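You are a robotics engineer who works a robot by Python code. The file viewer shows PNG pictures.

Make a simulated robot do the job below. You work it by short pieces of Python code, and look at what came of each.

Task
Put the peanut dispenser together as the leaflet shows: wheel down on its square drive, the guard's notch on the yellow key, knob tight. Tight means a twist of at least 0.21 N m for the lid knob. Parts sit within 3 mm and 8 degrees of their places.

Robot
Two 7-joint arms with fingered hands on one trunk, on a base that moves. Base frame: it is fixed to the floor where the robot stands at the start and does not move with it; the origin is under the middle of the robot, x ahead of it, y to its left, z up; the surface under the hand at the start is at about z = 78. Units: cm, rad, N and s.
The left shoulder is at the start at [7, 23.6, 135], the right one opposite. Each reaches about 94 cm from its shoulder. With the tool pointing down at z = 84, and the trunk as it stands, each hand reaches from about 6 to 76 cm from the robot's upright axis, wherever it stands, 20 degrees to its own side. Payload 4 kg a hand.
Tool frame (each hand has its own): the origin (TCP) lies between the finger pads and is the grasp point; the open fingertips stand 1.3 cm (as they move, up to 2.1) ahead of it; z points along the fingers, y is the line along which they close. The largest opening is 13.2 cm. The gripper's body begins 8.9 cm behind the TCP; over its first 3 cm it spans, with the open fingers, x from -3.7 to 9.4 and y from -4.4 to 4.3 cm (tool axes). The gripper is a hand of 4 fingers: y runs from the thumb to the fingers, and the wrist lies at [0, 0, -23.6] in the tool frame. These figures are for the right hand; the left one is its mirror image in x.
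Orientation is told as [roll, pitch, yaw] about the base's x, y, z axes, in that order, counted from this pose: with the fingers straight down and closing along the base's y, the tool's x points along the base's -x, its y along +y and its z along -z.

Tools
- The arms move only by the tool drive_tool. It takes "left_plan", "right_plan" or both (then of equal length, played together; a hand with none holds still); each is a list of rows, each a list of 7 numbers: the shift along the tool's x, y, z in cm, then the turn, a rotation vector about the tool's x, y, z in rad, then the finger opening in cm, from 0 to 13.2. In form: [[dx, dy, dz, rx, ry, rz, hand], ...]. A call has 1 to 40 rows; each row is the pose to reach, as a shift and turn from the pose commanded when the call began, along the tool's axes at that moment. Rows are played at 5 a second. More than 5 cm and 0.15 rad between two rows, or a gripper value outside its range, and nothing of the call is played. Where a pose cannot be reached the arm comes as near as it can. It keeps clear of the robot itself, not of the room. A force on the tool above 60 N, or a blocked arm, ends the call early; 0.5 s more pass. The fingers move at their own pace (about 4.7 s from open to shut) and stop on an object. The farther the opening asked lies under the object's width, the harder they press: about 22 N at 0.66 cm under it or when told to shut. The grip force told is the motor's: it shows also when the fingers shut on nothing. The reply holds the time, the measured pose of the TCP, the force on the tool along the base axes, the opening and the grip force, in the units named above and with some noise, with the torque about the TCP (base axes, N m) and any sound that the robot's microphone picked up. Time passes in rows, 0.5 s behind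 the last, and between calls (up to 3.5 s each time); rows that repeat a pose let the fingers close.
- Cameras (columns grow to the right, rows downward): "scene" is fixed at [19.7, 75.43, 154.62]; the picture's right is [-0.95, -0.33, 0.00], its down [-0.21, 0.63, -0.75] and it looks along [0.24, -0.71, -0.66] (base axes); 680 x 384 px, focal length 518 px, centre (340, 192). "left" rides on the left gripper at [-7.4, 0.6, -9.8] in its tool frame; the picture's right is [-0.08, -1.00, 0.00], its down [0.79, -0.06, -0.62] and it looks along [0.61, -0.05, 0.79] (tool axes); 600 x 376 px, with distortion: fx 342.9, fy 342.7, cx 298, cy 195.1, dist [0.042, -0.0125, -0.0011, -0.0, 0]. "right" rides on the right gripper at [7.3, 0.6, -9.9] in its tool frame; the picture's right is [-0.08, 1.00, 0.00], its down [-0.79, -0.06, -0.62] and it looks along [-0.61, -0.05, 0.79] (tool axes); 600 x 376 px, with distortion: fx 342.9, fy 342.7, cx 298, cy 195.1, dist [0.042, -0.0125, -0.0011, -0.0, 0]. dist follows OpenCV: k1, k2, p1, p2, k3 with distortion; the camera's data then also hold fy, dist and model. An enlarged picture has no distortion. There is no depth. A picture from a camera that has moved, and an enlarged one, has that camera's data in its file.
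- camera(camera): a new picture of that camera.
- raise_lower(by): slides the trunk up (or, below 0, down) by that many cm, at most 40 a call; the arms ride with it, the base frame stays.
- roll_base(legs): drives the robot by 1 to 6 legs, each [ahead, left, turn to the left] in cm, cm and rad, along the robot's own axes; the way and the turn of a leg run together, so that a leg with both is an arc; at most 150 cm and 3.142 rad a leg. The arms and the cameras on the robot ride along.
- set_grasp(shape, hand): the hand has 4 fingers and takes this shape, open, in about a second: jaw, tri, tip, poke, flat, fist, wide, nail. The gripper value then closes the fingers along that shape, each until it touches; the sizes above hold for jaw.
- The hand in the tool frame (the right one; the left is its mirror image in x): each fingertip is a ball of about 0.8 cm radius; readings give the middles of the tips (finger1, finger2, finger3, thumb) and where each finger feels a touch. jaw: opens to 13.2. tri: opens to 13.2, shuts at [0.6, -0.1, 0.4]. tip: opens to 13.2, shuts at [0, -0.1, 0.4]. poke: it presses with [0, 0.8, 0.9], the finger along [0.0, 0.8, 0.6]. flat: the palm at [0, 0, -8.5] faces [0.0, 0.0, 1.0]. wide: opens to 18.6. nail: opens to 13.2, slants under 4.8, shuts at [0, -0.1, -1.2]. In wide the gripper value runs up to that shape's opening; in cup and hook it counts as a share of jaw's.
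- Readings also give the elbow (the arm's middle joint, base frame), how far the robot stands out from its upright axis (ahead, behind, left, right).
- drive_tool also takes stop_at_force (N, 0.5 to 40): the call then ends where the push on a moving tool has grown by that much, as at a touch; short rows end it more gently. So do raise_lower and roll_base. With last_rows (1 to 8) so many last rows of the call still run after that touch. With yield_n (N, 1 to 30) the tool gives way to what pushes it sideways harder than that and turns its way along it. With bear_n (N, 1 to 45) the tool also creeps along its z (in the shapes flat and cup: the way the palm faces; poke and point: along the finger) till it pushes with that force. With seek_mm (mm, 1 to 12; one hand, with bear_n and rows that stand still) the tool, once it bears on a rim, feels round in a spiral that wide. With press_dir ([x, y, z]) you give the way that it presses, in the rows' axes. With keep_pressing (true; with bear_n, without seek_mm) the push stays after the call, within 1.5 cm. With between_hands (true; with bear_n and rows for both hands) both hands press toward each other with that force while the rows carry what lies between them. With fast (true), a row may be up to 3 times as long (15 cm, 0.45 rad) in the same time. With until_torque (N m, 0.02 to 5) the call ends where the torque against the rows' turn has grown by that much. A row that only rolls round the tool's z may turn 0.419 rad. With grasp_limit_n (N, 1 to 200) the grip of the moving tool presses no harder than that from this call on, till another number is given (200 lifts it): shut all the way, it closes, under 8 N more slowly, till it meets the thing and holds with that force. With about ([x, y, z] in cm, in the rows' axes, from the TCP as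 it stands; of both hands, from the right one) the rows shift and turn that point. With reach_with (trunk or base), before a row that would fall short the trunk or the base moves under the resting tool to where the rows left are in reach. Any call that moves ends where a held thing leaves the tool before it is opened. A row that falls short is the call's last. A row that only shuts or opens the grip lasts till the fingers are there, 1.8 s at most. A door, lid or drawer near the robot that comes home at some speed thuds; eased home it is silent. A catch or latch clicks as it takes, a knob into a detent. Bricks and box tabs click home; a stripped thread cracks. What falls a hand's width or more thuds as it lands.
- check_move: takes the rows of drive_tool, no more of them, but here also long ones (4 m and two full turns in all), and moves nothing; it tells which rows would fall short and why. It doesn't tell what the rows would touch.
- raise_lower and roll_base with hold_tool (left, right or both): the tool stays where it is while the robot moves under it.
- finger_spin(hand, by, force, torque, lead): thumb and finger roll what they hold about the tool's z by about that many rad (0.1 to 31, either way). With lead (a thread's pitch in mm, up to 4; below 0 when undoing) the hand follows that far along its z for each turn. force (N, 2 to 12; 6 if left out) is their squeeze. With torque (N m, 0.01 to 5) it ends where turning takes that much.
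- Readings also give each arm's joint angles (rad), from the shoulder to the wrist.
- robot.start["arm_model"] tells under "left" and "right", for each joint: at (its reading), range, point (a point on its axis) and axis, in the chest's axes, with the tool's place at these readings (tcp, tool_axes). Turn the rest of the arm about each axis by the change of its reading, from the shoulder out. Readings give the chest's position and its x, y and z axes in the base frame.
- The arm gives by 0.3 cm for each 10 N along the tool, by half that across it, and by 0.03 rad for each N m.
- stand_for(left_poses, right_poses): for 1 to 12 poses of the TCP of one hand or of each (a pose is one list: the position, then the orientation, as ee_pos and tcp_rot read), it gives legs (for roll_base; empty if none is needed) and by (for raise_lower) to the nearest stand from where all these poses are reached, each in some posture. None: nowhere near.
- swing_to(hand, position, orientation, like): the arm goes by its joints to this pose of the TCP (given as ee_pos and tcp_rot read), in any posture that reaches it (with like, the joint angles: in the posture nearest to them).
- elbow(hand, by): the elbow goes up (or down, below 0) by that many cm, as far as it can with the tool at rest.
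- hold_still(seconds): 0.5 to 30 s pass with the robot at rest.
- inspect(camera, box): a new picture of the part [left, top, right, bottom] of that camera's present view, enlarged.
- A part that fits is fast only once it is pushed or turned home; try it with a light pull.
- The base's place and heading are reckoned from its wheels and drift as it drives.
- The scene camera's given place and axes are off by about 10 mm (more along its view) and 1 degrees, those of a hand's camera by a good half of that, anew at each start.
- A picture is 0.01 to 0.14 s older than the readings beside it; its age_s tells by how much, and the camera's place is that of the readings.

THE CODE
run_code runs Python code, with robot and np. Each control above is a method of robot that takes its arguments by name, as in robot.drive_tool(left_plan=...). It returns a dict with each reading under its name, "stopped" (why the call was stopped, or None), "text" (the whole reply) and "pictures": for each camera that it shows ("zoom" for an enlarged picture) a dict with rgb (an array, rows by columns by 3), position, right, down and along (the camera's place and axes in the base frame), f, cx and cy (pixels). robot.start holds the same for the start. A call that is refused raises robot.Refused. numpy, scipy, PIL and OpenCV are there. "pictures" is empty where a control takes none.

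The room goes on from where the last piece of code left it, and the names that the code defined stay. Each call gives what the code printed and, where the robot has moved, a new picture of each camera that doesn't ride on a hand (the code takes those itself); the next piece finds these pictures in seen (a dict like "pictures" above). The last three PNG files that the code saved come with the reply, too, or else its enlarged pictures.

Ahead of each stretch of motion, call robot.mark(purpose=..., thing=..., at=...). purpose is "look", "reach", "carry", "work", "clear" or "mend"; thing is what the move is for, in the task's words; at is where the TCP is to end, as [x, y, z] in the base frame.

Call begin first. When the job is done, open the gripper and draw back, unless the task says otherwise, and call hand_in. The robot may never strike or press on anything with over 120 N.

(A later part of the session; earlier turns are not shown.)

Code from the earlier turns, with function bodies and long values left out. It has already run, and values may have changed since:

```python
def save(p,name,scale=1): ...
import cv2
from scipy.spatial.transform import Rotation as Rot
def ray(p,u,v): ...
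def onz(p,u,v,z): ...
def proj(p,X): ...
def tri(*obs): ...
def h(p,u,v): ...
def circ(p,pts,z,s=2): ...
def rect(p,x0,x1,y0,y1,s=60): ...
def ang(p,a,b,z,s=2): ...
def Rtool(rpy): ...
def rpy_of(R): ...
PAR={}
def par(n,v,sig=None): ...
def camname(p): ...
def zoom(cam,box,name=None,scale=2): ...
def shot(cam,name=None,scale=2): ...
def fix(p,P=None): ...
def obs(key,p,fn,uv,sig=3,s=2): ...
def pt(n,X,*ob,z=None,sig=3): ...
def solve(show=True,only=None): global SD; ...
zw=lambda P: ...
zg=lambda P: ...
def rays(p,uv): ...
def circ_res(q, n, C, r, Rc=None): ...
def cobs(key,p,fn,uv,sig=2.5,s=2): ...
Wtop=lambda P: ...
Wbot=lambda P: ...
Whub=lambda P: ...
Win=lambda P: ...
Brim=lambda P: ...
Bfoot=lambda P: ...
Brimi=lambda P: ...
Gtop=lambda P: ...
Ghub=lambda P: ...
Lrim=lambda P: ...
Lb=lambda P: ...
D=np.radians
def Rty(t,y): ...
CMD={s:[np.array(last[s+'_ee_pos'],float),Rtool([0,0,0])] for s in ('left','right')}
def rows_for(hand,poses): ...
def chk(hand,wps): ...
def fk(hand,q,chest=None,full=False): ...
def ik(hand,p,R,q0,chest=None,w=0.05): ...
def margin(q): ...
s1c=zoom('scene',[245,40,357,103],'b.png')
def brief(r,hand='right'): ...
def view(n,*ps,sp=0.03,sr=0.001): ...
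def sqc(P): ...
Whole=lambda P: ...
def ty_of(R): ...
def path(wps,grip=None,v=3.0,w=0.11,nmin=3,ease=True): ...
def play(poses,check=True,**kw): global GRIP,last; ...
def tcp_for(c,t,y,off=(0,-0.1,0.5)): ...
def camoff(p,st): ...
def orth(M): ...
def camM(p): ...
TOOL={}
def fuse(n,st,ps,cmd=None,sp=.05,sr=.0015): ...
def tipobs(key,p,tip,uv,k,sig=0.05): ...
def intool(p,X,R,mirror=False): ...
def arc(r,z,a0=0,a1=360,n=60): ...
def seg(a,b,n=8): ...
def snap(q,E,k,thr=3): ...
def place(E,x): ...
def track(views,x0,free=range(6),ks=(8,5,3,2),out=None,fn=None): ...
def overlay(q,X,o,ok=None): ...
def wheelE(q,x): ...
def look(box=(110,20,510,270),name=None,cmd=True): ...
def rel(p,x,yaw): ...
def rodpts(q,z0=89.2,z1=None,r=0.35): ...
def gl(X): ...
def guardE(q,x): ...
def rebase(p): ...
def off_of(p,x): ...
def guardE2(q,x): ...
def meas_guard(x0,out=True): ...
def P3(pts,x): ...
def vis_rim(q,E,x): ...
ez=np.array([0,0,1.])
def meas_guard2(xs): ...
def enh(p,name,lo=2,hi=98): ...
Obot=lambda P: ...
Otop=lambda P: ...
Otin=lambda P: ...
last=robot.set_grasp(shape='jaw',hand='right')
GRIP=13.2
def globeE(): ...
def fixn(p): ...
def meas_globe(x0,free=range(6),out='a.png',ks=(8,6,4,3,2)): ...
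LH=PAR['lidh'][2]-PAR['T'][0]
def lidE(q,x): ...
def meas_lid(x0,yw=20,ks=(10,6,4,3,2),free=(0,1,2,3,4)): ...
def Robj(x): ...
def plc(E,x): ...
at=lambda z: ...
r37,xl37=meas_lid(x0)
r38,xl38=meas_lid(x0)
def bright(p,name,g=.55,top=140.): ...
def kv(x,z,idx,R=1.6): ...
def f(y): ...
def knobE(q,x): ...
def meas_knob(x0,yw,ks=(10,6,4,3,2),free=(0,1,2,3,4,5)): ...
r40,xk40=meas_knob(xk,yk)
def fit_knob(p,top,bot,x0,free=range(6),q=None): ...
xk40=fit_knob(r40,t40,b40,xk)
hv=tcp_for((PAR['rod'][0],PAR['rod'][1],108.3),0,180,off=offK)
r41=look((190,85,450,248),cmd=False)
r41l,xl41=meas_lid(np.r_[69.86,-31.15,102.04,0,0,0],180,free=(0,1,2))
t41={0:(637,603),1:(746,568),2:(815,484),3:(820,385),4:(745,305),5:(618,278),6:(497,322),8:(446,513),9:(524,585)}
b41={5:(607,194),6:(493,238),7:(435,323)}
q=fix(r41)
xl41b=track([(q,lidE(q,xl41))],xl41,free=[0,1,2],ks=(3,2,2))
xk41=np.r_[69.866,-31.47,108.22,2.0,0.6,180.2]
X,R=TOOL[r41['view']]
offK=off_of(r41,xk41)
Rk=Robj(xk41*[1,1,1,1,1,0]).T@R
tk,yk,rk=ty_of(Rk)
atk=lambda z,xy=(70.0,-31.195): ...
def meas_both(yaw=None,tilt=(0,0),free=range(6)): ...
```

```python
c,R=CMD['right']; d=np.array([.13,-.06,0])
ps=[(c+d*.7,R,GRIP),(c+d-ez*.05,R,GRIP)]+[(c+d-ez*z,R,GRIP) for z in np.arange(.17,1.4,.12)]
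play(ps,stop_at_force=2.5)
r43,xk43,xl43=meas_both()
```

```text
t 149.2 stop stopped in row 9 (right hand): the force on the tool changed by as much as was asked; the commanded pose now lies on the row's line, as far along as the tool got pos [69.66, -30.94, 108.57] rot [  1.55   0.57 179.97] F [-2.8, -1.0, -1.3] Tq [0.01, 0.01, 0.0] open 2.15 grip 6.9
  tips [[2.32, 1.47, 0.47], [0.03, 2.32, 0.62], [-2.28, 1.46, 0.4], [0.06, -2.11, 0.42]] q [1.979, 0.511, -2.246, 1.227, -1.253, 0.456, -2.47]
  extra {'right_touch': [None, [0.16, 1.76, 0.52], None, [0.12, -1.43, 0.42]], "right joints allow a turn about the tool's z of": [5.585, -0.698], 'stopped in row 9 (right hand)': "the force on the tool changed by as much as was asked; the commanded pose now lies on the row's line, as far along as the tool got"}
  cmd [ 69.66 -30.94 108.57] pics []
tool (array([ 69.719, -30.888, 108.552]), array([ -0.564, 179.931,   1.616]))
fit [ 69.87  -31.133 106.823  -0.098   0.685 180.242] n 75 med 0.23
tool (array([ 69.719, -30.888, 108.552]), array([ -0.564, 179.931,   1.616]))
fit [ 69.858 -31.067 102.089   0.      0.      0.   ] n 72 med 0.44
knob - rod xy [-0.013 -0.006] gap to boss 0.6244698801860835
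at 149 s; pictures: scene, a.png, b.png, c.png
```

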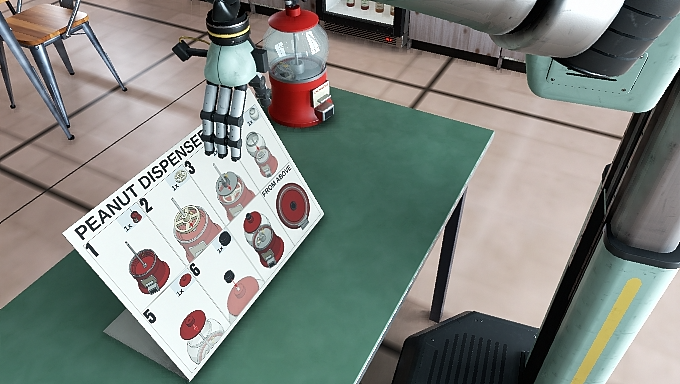

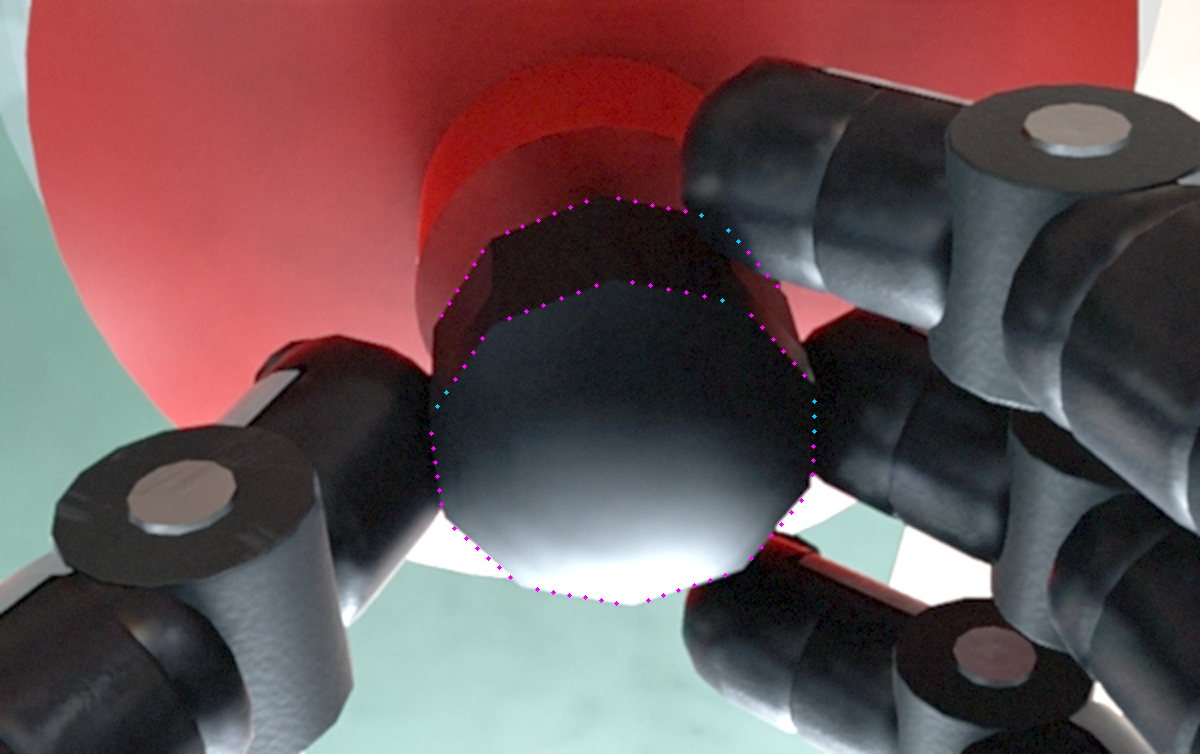

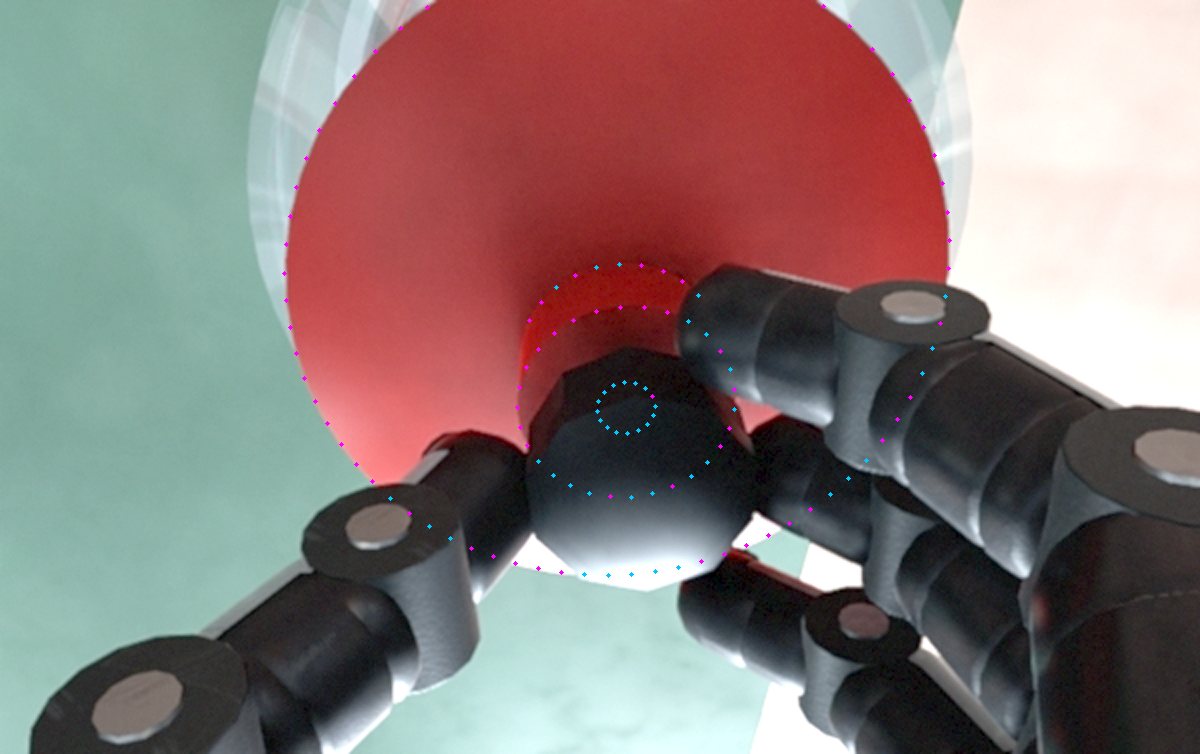

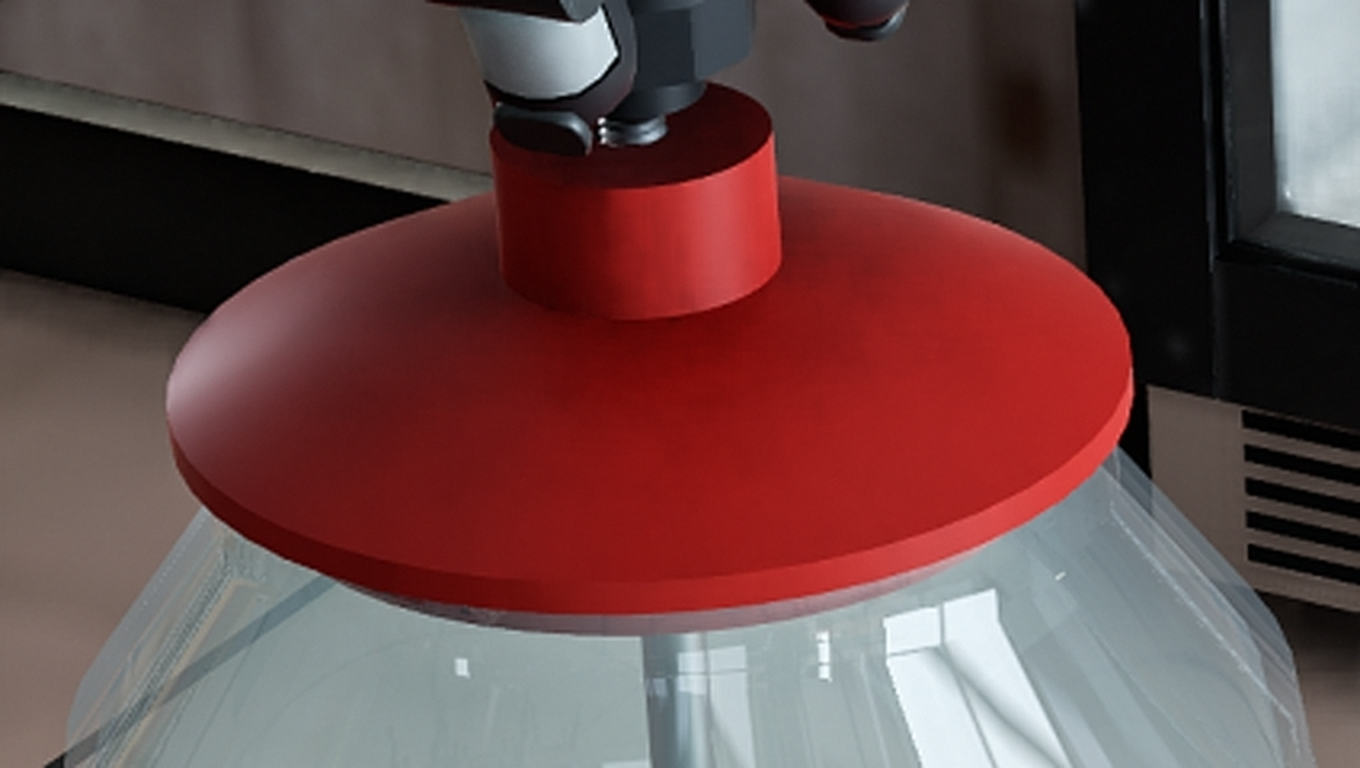

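```python
def turn_rows(R,off,angs,grip,shift=(0,0,0),lead=0.0):
    ax=R.T@np.array([0,0,-1.]); rows=[]
    for i,a in enumerate(angs):
        Q=Rot.from_rotvec(ax*a).as_matrix(); s=off-Q@off+R.T@np.array(shift)*min(1,(i+1)/3)+ax*lead*a/(2*np.pi)
        rows.append(list(map(float,np.r_[s,ax*a,grip])))
    return rows
def run_rows(rows,**kw):
    global last,GRIP
    last=robot.drive_tool(right_plan=rows,**kw); GRIP=rows[-1][6]; CMD['right']=[np.array(last['right_ee_pos']),Rtool(last['right_tcp_rot'])]; brief(last); return last
X,R=TOOL[r43['view']]; offK=off_of(r43,xk43)
angs=np.cumsum([.05,.1]+[.145]*34+[.1,.05]); rows=turn_rows(R,offK,angs,GRIP,shift=(-.04,0,0))
t=robot.check_move(right_plan=rows)['text']; print(t,angs[-1]); assert 'every row' in t
robot.mark(purpose='work',thing='knob',at=[69.85,-31.2,108.4])
run_rows(rows,bear_n=2,until_torque=0.15)
r44,xk44,xl44=meas_both()
```

```text
every row is in reach
right fingertips at the last pose, as now bent (base frame): [[72.1, -29.9, 108.1], [71.6, -32.3, 108.0], [69.8, -33.9, 108.1], [67.8, -30.2, 108.0]] 5.229999999999997
t 157.2 stop None pos [69.6, -31.13, 108.29] rot [   1.55    0.23 -119.86] F [-1.7, -0.8, 2.5] Tq [0.03, 0.0, 0.02] open 2.17 grip 7.1
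  tips [[2.32, 1.47, 0.47], [0.03, 2.32, 0.62], [-2.28, 1.46, 0.4], [0.06, -2.11, 0.42]] q [1.792, 0.606, -1.85, 1.159, -1.484, 0.204, 2.632]
  extra {'right_touch': [None, [0.02, 1.62, 0.45], None, [0.07, -1.4, 0.46]], "right joints allow a turn about the tool's z of": [0.349, -5.934]}
tool (array([ 69.572, -31.138, 108.292]), array([  -0.258, -119.827,    1.561]))
fit [  69.838  -31.091  106.614   -0.07     0.276 -115.97 ] n 78 med 0.23
tool (array([ 69.572, -31.138, 108.292]), array([  -0.258, -119.827,    1.561]))
fit [ 69.832 -31.039 102.003   0.      0.      0.   ] n 70 med 0.45
knob - rod xy [-0.019  0.008] gap to boss 0.500524274808015
at 157 s; pictures: scene, a.png, b.png, c.png
```

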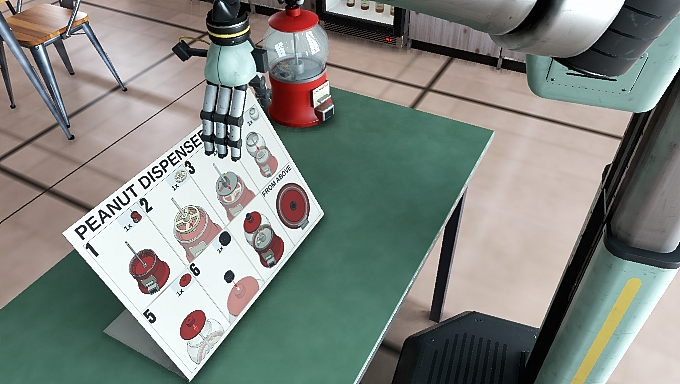

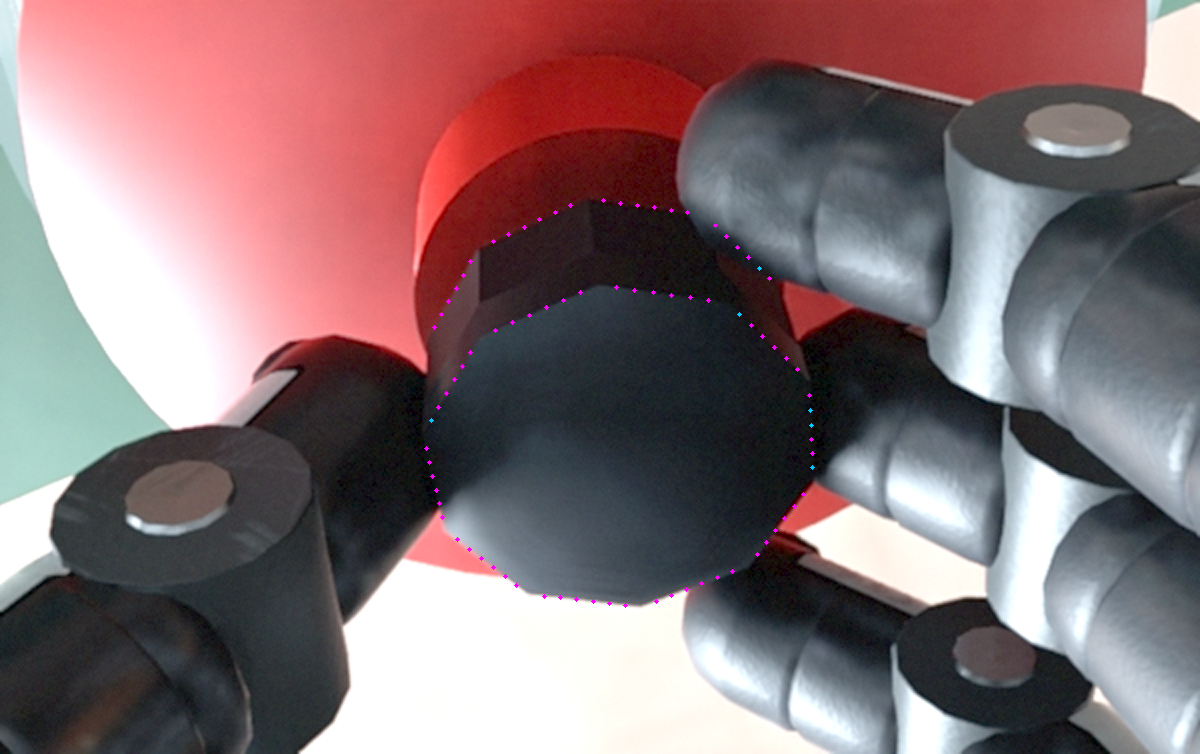

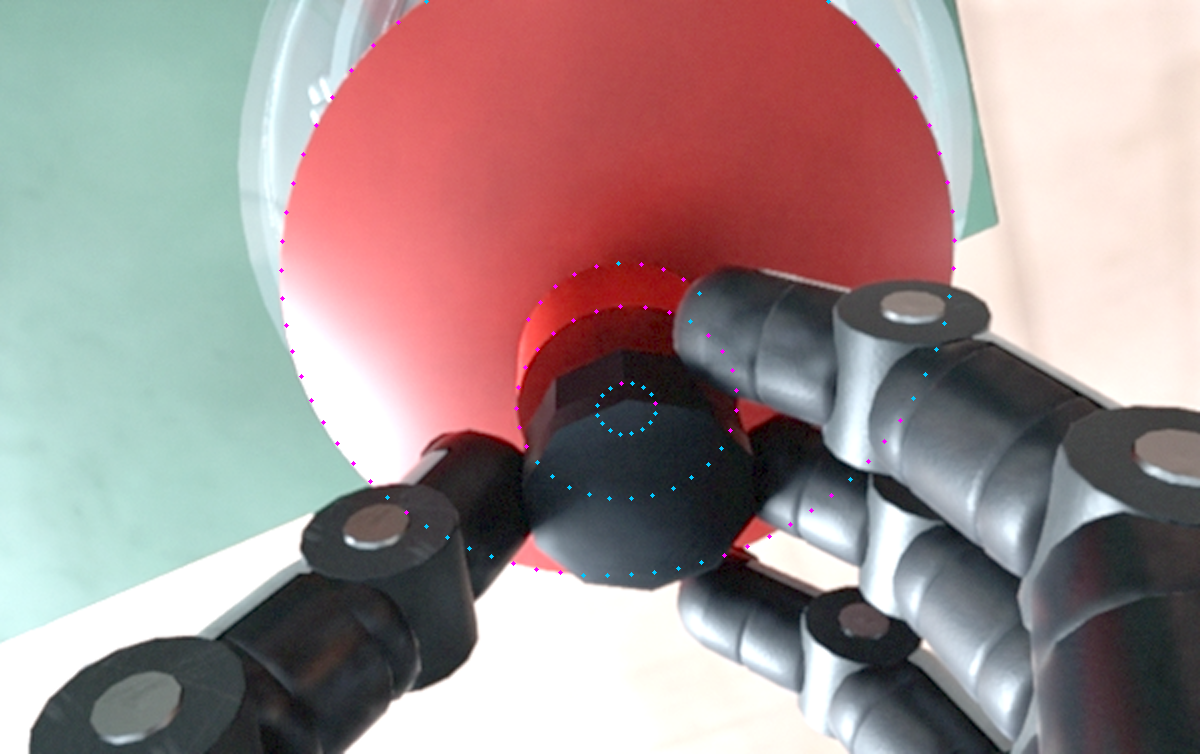

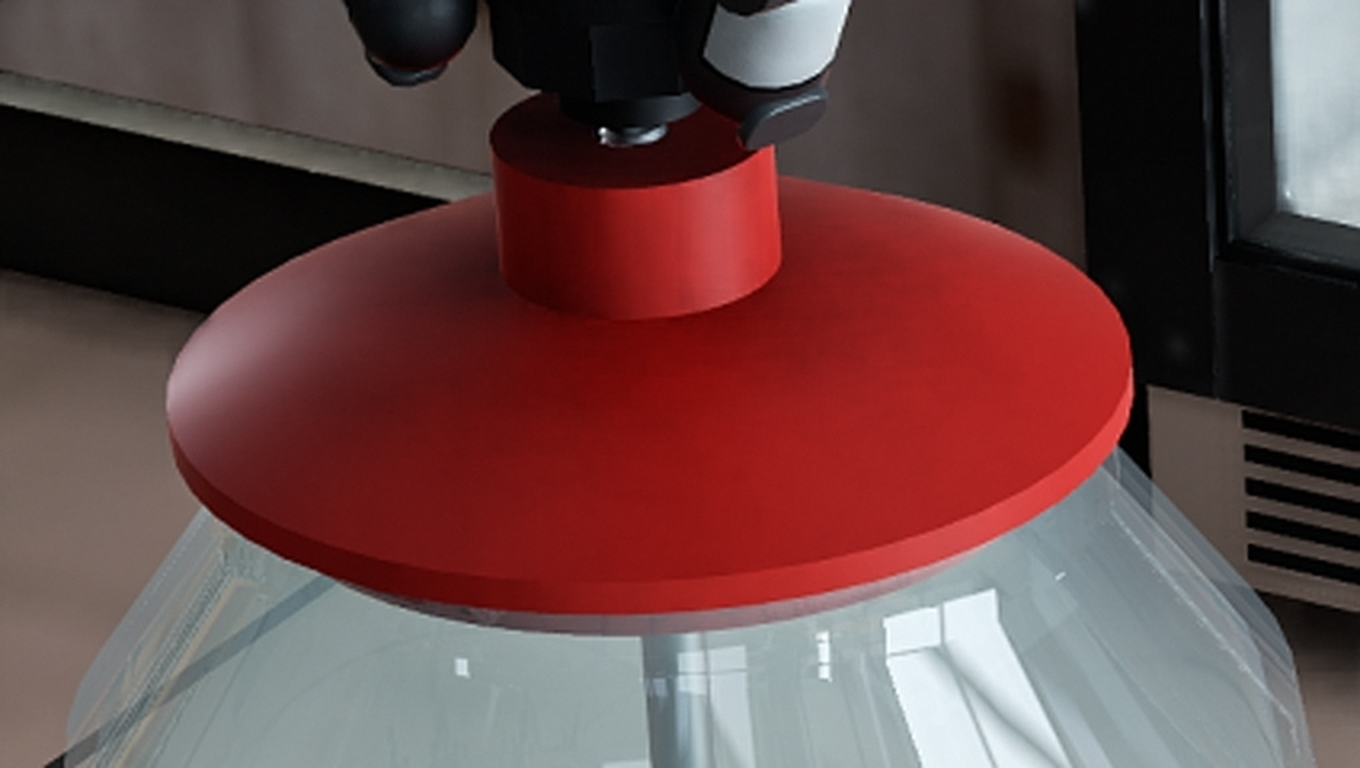

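```python
def recentre(p,xk,xl,hz=1.68):
    X,R=TOOL[p['view']]; CMD['right']=[X.copy(),R.copy()]; yw=ty_of(R)[1]
    c=np.r_[(xk[:2]+xl[:2]+[.025,-.06])/2,xk[2]+hz]; print('shift',c-X)
    Rv=Rty(0,yw); play([(X,R,4.8),((X+c)/2,orth(R+Rv),4.8),(c,Rv,4.8)],check=False); return yw
def roll_rows(a,grip,step=0.41):
    n=int(np.ceil(abs(a)/step))+1; sp=np.ones(n); sp[[0,-1]]=.5
    return [[0,0,0,0,0,float(t),grip] for t in np.cumsum(sp)/sp.sum()*a]
def rewind(a):
    rows=roll_rows(-a,4.8); t=robot.check_move(right_plan=rows)['text']; assert 'every row' in t,t
    run_rows(rows)
robot.mark(purpose='work',thing='knob',at=[69.85,-31.15,108.3])
yw=recentre(r44,xk44,xl44); rewind(D(xk44[5]+324-yw))
offK=np.array([0,0,1.68]); r45,xk45,xl45=meas_both(free=(0,1,2,5)); print(off_of(r45,xk45))
```

```text
shift [0.275 0.043 0.002]
t 160.2 stop None pos [69.9, -31.11, 108.25] rot [   0.29    0.   -119.69] F [0.1, 0.3, -0.6] Tq [0.01, -0.01, 0.0] open 4.79 grip 0.0
  tips [[2.29, 3.23, 0.44], [-0.04, 3.17, 0.56], [-2.28, 3.2, 0.43], [0.06, -3.42, 0.4]] q [1.834, 0.571, -1.951, 1.129, -1.443, 0.295, 2.625]
  extra {"right joints allow a turn about the tool's z of": [0.349, -5.934]}
  cmd [ 69.847 -31.095 108.294] pics []
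t 163.7 stop None pos [69.95, -31.14, 108.25] rot [   0.06    0.   -151.49] F [-0.6, 0.2, 0.0] Tq [-0.02, 0.0, 0.02] open 4.79 grip 0.1
  tips [[2.29, 3.23, 0.44], [-0.04, 3.17, 0.56], [-2.28, 3.2, 0.43], [0.06, -3.42, 0.4]] q [2.025, 0.483, -2.382, 1.234, -1.134, 0.562, -2.927]
  extra {"right joints allow a turn about the tool's z of": [6.109, -0.175]}
tool (array([ 69.948, -31.079, 108.184]), array([  -0.009, -151.474,    0.114]))
fit [  69.888  -31.149  106.52     0.       0.    -151.745] n 73 med 0.22
tool (array([ 69.948, -31.079, 108.184]), array([  -0.009, -151.474,    0.114]))
fit [ 69.889 -31.092 101.922   0.      0.      0.   ] n 79 med 0.23
knob - rod xy [-0.026  0.003] gap to boss 0.48778491553815684
[-0.086  0.029  1.664]
at 164 s; pictures: scene, a.png, b.png, c.png
```

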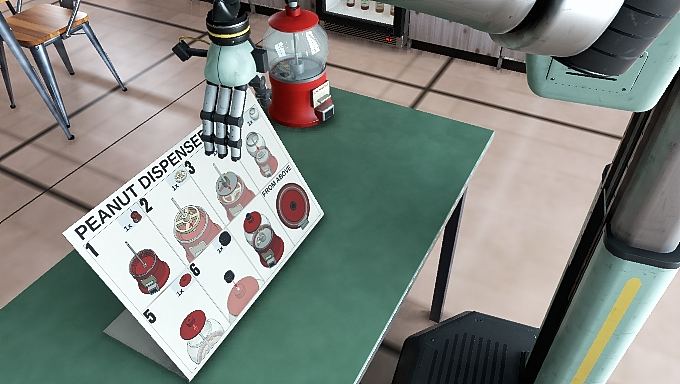

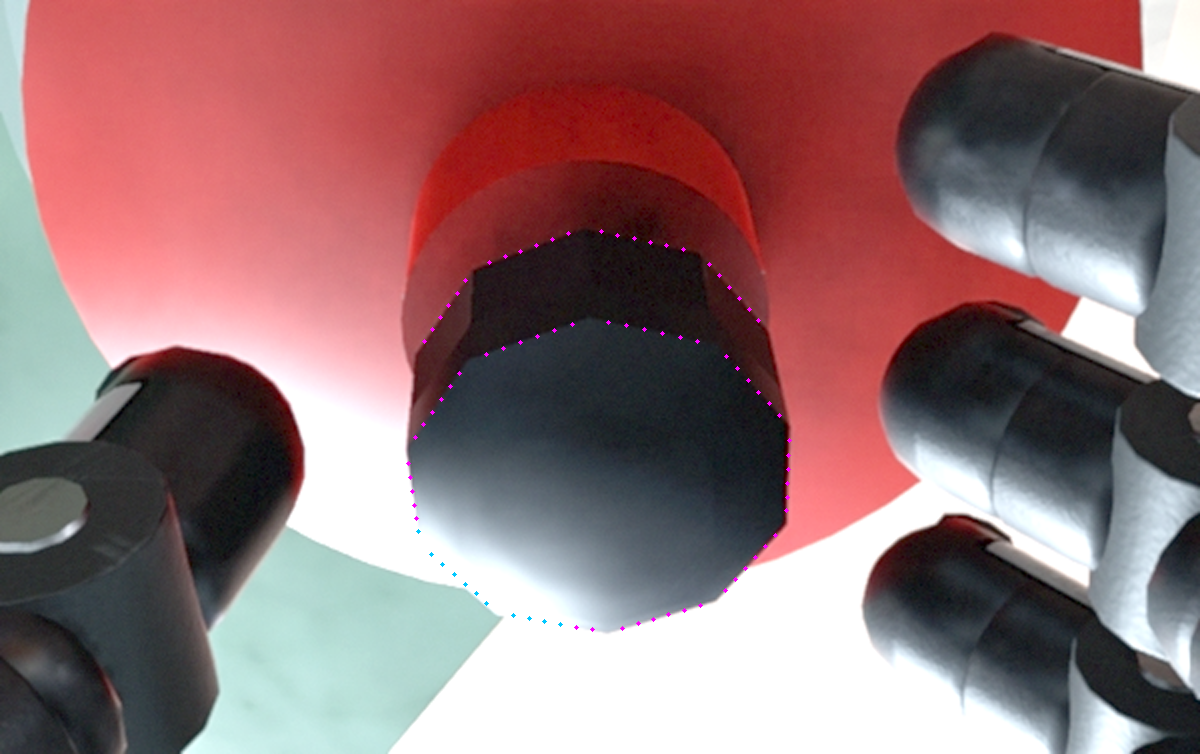

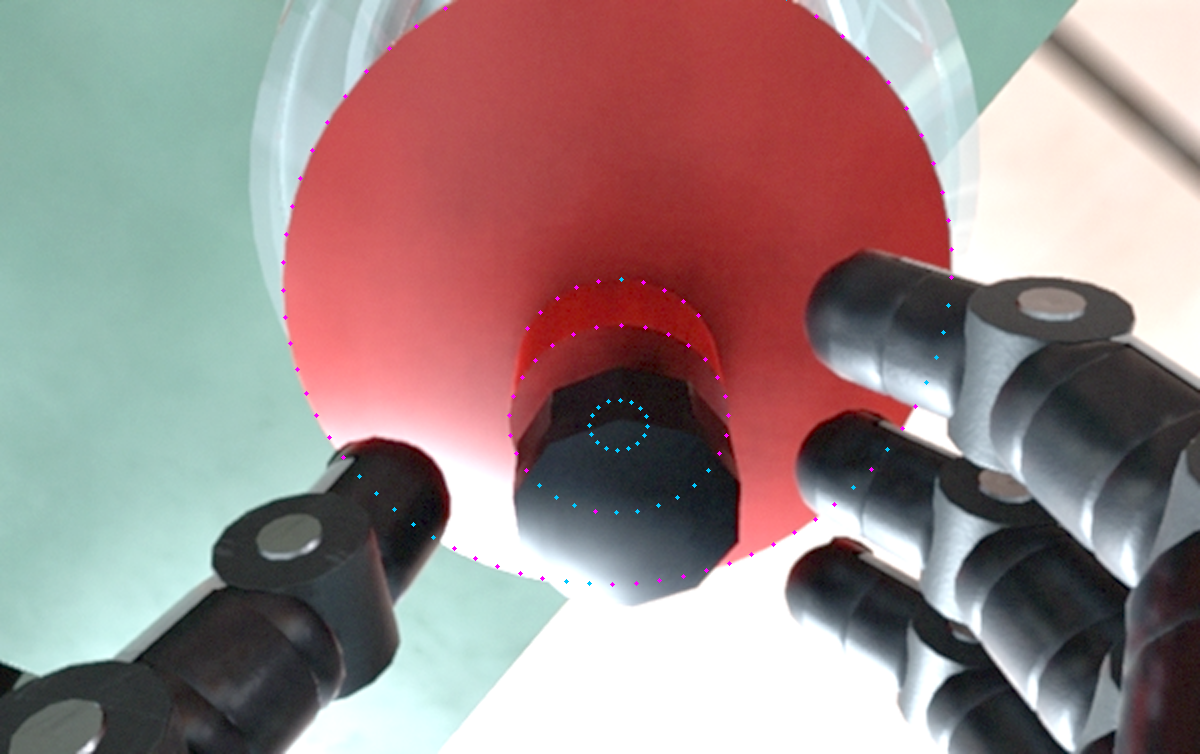

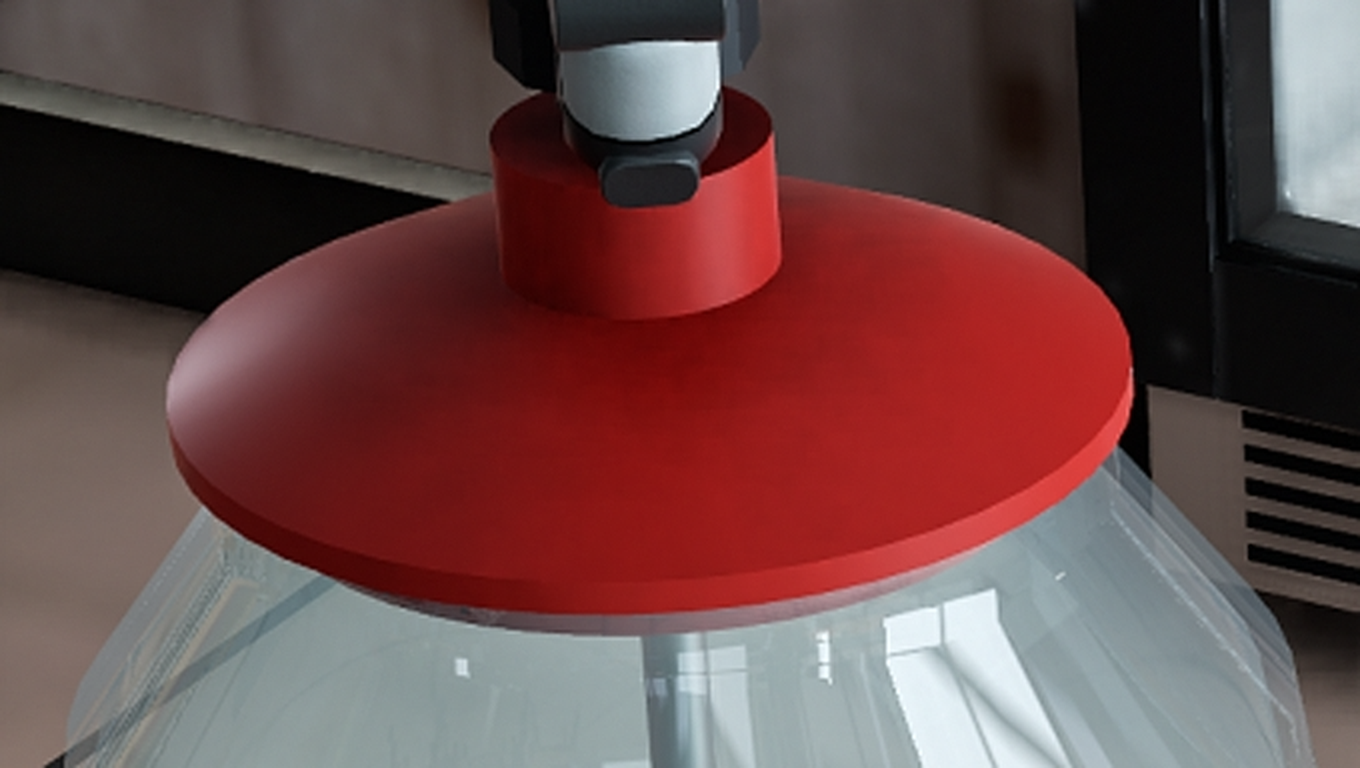

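```python
def stroke(a=D(324),lim=7,tq=0.12,step=0.36):
    rows=roll_rows(a,1.8,step); t=robot.check_move(right_plan=rows)['text']; assert 'every row' in t,t
    run_rows([[0,0,0,0,0,0,1.8]]*2,grasp_limit_n=lim)
    return run_rows(rows,bear_n=1.5,until_torque=tq)
robot.mark(purpose='work',thing='knob',at=[69.85,-31.15,108.1])
stroke()
r46,xk46,xl46=meas_both(free=(0,1,2,5)); print(off_of(r46,xk46))
def base_moved():
    s=zoom('scene',[245,40,357,103]); print('base shift px',np.round(cv2.phaseCorrelate(s['rgb'][270:,380:540].mean(2),s1c['rgb'][270:,380:540].mean(2))[0],2))
base_moved()
```

```text
t 165.2 stop None pos [69.89, -31.06, 108.22] rot [   0.      0.11 -151.72] F [-1.3, 0.8, 0.0] Tq [0.0, 0.01, 0.04] open 2.63 grip 6.7
  tips [[2.34, 1.6, 0.42], [0.05, 2.33, 0.57], [-2.27, 1.81, 0.4], [-0.02, -2.28, 0.31]] q [2.025, 0.483, -2.381, 1.237, -1.134, 0.559, -2.92]
  extra {'left_mean force': [0.01, 0.06, -0.15], 'right_mean force': [-0.42, 0.42, 0.1], 'right_touch': [None, [-0.04, 1.74, 0.55], None, [-0.05, -1.55, 0.28]], "right joints allow a turn about the tool's z of": [6.109, -0.175]}
t 169.5 stop None pos [69.81, -31.02, 107.95] rot [   0.17    0.17 -116.14] F [-2.6, -1.4, 2.2] Tq [0.01, -0.01, 0.0] open 2.4 grip 7.1
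  tips [[2.25, 1.55, 0.38], [-0.05, 2.21, 0.62], [-2.36, 1.4, 0.4], [-0.01, -2.22, 0.32]] q [1.789, 0.579, -1.871, 1.108, -1.484, 0.239, 2.541]
  extra {'right_touch': [None, [0.18, 1.67, 0.56], None, [-0.12, -1.43, 0.36]], "right joints allow a turn about the tool's z of": [0.349, -5.76]}
tool (array([ 69.843, -30.985, 107.939]), array([  -0.157, -116.134,    0.2  ]))
fit [  69.843  -31.065  106.227    0.       0.    -120.135] n 21 med 0.69
tool (array([ 69.843, -30.985, 107.939]), array([  -0.157, -116.134,    0.2  ]))
fit [ 69.88  -30.995 101.976   0.      0.      0.   ] n 72 med 0.31
knob - rod xy [-0.062 -0.01 ] gap to boss 0.14129065596920043
[-0.077  0.029  1.712]
base shift px [ 0.02 -0.02]
at 169 s; pictures: scene, a.png, b.png, c.png
```

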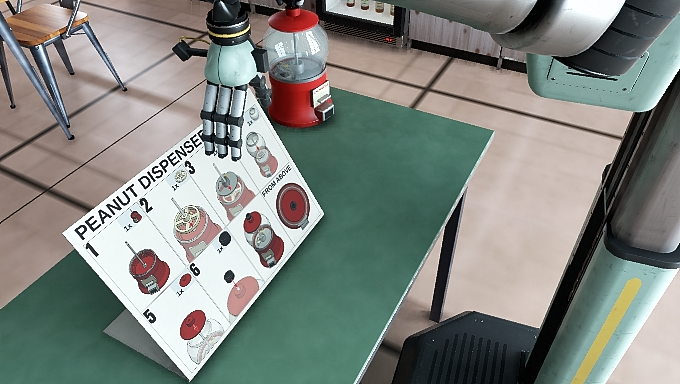

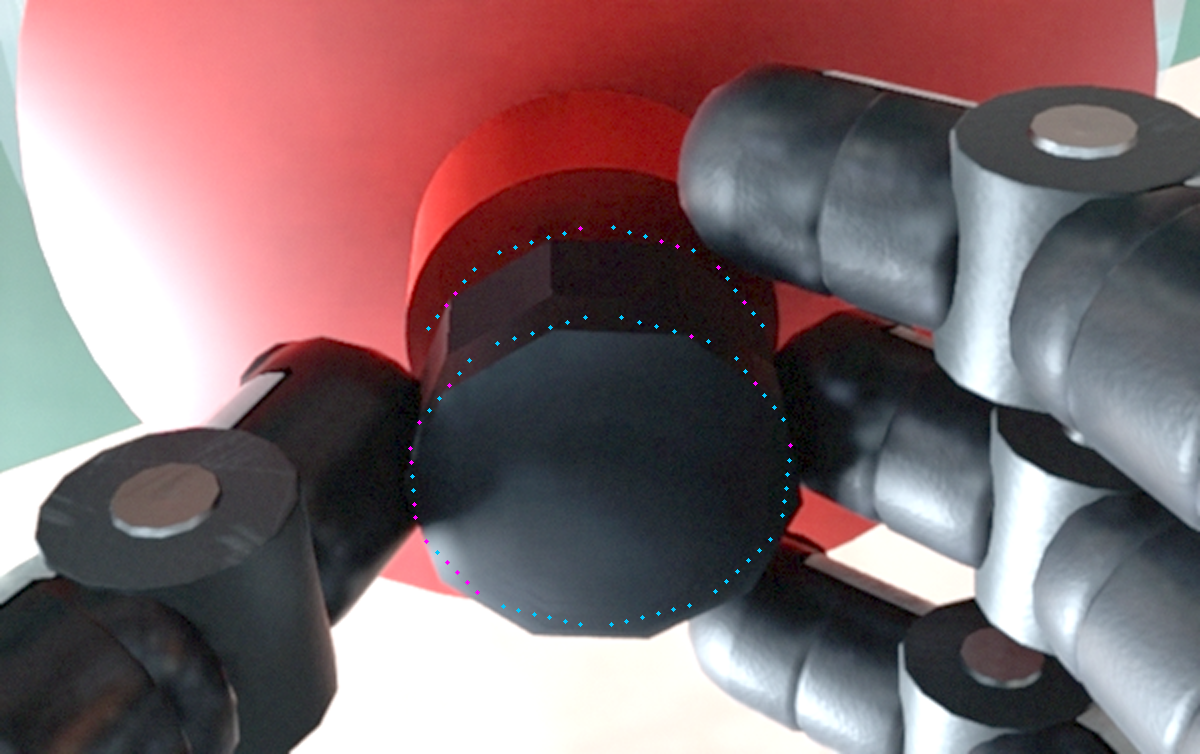

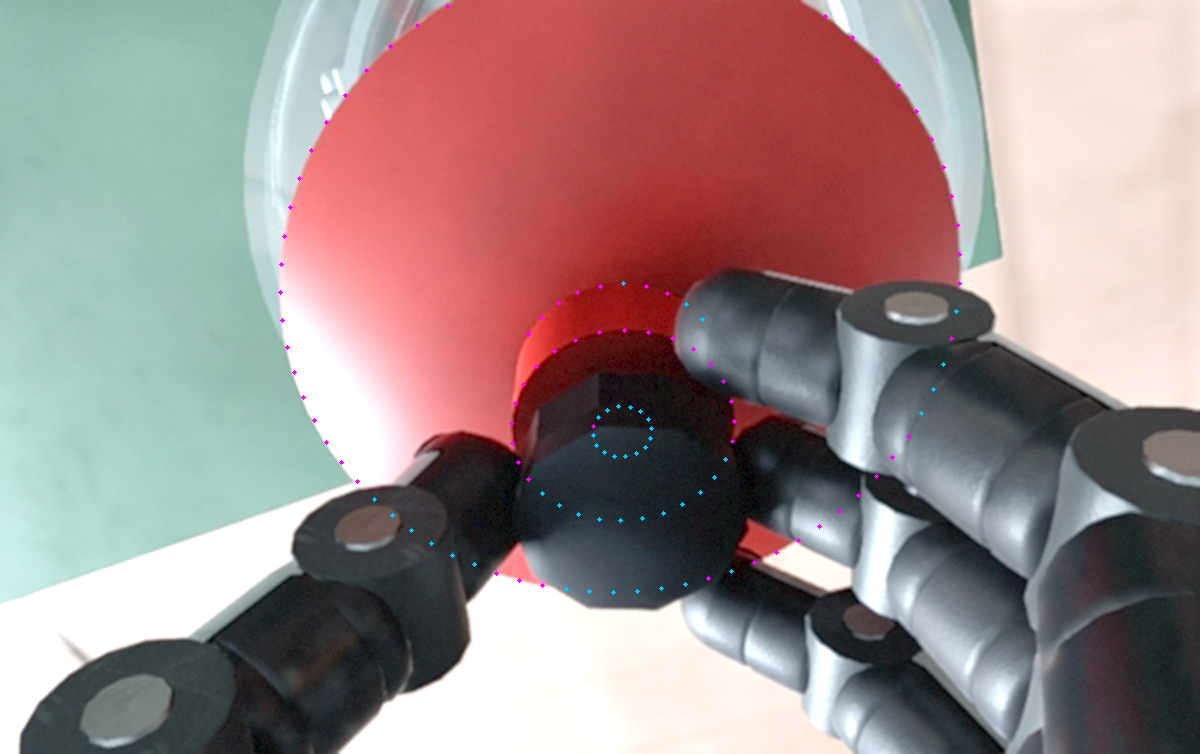

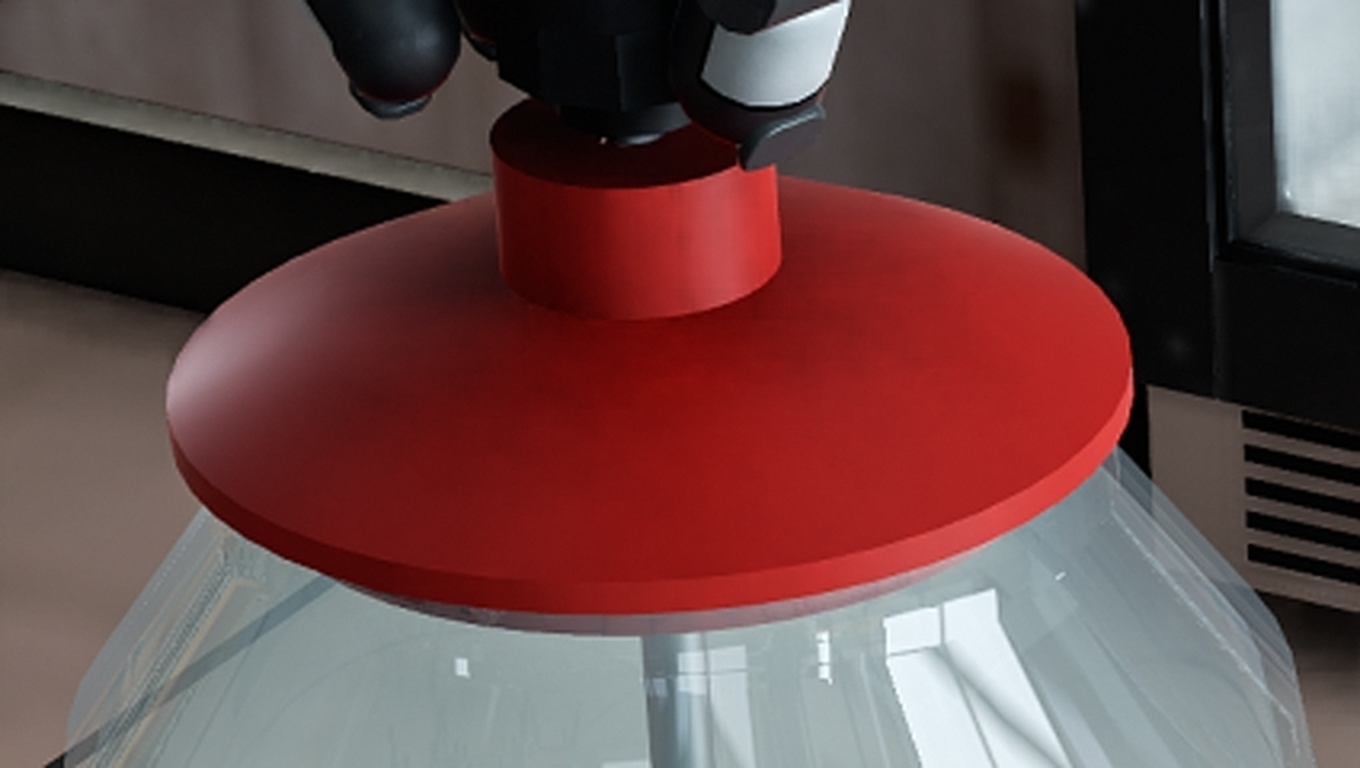

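```python
import io,contextlib,warnings
warnings.filterwarnings('ignore')
def meas_both2():
    p=look((190,85,450,248),cmd=False); X,R=TOOL[p['view']]; yw=ty_of(R)[1]
    q=fix(p); q['rgb']=(np.clip(p['rgb']/200.,0,1)**.55*255).astype(np.uint8)
    p2=look((90,0,530,275),cmd=False); q2=fix(p2); q2['rgb']=(np.clip(p2['rgb']/200.,0,1)**.6*255).astype(np.uint8); x0=np.r_[69.88,-31.08,102.0,0,0,0]
    xl=track([(q2,lidE(q2,x0))],x0,free=[0,1,2],ks=(8,5,3,2))
    best=None
    for dy in range(-18,18,6):
        for dz in (-1.55,-1.72):
            x0=np.r_[xl[:2]+[.01,-.06],X[2]+dz,0,0,yw+dy]
            with contextlib.redirect_stdout(io.StringIO()): x=track([(q,knobE(q,x0))],x0,free=(0,1,2,5),ks=(5,3,2))
            E=place(knobE(q,x),x); m,n,ok=snap(q,E,2); sc=(ok&(np.abs(((proj(q,E[:,:3])-m)*n).sum(1))<.7)).sum()
            if best is None or sc>best[0]: best=(sc,x)
    xk=best[1]; overlay(q,place(knobE(q,xk),xk)[:,:3],'a.png'); zoom('scene',[260,0,330,40],'c.png')
    print('knob',xk,'score',best[0],'lag deg',xk[5]-yw,'knob - rod',xk[:2]-xl[:2]-[.025,-.06],'GAP',xk[2]-xl[2]-LH,'in tool',off_of(p,xk)); return p,xk,xl
r46,xk46,xl46=meas_both2(); assert 0.25<xk46[2]-xl46[2]-LH<0.45
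def regrip(p,xk,xl,ymax=212):
    yw=recentre(p,xk,xl); tgt=xk[5]+36*np.floor((ymax-xk[5])/36); rewind(D(tgt-yw)); return tgt
robot.mark(purpose='work',thing='knob',at=[69.85,-31.15,108.0])
y0=regrip(r46,xk46,xl46); stroke(D(y0+110))
r47,xk47,xl47=meas_both2(); base_moved()
```

```text
tool (array([ 69.843, -30.985, 107.939]), array([  -0.157, -116.134,    0.2  ]))
tool (array([ 69.843, -30.985, 107.939]), array([  -0.157, -116.134,    0.2  ]))
fit [ 69.879 -30.996 101.972   0.      0.      0.   ] n 69 med 0.29
knob [  69.899  -31.022  106.496    0.       0.    -140.919] score 61 lag deg -24.78515309167406 knob - rod [-0.006  0.033] GAP 0.4144620071250671 in tool [-0.014  0.061  1.443]
shift [ 0.058 -0.054  0.237]
t 171.6 stop None pos [70.06, -31.15, 108.24] rot [  -0.23   -0.11 -115.91] F [0.7, -0.4, -0.2] Tq [-0.02, 0.01, 0.0] open 4.72 grip 0.0
  tips [[2.31, 3.06, 0.44], [0.02, 3.17, 0.49], [-2.33, 3.26, 0.47], [-0.04, -3.42, 0.52]] q [1.847, 0.553, -1.99, 1.114, -1.431, 0.328, 2.559]
  extra {"right joints allow a turn about the tool's z of": [0.349, -5.76]}
  cmd [ 69.901 -31.039 108.176] pics []
t 174.7 stop None pos [69.87, -31.12, 108.1] rot [  -0.06    0.11 -176.59] F [-0.4, 0.0, 0.2] Tq [0.0, -0.05, -0.01] open 4.72 grip 0.0
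  tips [[2.31, 3.06, 0.44], [0.02, 3.17, 0.49], [-2.33, 3.26, 0.47], [-0.04, -3.42, 0.52]] q [2.002, 0.496, -2.332, 1.22, -1.178, 0.536, -2.515]
  extra {"right joints allow a turn about the tool's z of": [5.585, -0.524]}
t 176.2 stop None pos [69.87, -31.07, 108.25] rot [   0.      0.06 -176.87] F [-0.1, 2.2, -0.1] Tq [-0.03, -0.01, 0.0] open 2.62 grip 6.9
  tips [[2.34, 1.6, 0.4], [-0.01, 2.31, 0.48], [-2.32, 1.7, 0.33], [-0.02, -2.3, 0.3]] q [2.002, 0.496, -2.332, 1.22, -1.178, 0.534, -2.51]
  extra {'left_mean force': [-0.01, 0.03, 0.06], 'right_mean force': [-0.19, 0.78, -0.04], 'right_touch': [None, [0.04, 1.68, 0.43], None, [-0.02, -1.55, 0.29]], "right joints allow a turn about the tool's z of": [5.585, -0.524]}
t 179.9 stop None pos [69.85, -31.21, 107.7] rot [  -0.23    0.11 -110.18] F [-4.2, -0.8, 1.0] Tq [0.04, 0.0, 0.05] open 2.6 grip 6.8
  tips [[2.32, 1.7, 0.43], [-0.06, 2.18, 0.46], [-2.32, 1.7, 0.33], [-0.09, -2.21, 0.29]] q [1.792, 0.567, -1.887, 1.091, -1.484, 0.258, 2.428]
  extra {'right_touch': [None, [0.15, 1.63, 0.52], None, [-0.01, -1.52, 0.15]], "right joints allow a turn about the tool's z of": [0.524, -5.585]}
tool (array([ 69.829, -31.101, 107.777]), array([  -0.065, -110.222,   -0.196]))
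tool (array([ 69.829, -31.101, 107.777]), array([  -0.065, -110.222,   -0.196]))
fit [ 69.912 -31.077 101.896   0.      0.      0.   ] n 67 med 0.26
knob [ 69.909 -31.111 106.301   0.      0.    -99.872] score 64 lag deg 10.350008094005986 knob - rod [-0.027  0.026] GAP 0.29489487311090556 in tool [0.017 0.084 1.476]
base shift px [ 0.01 -0.02]
at 180 s; pictures: scene, a.png, c.png
```

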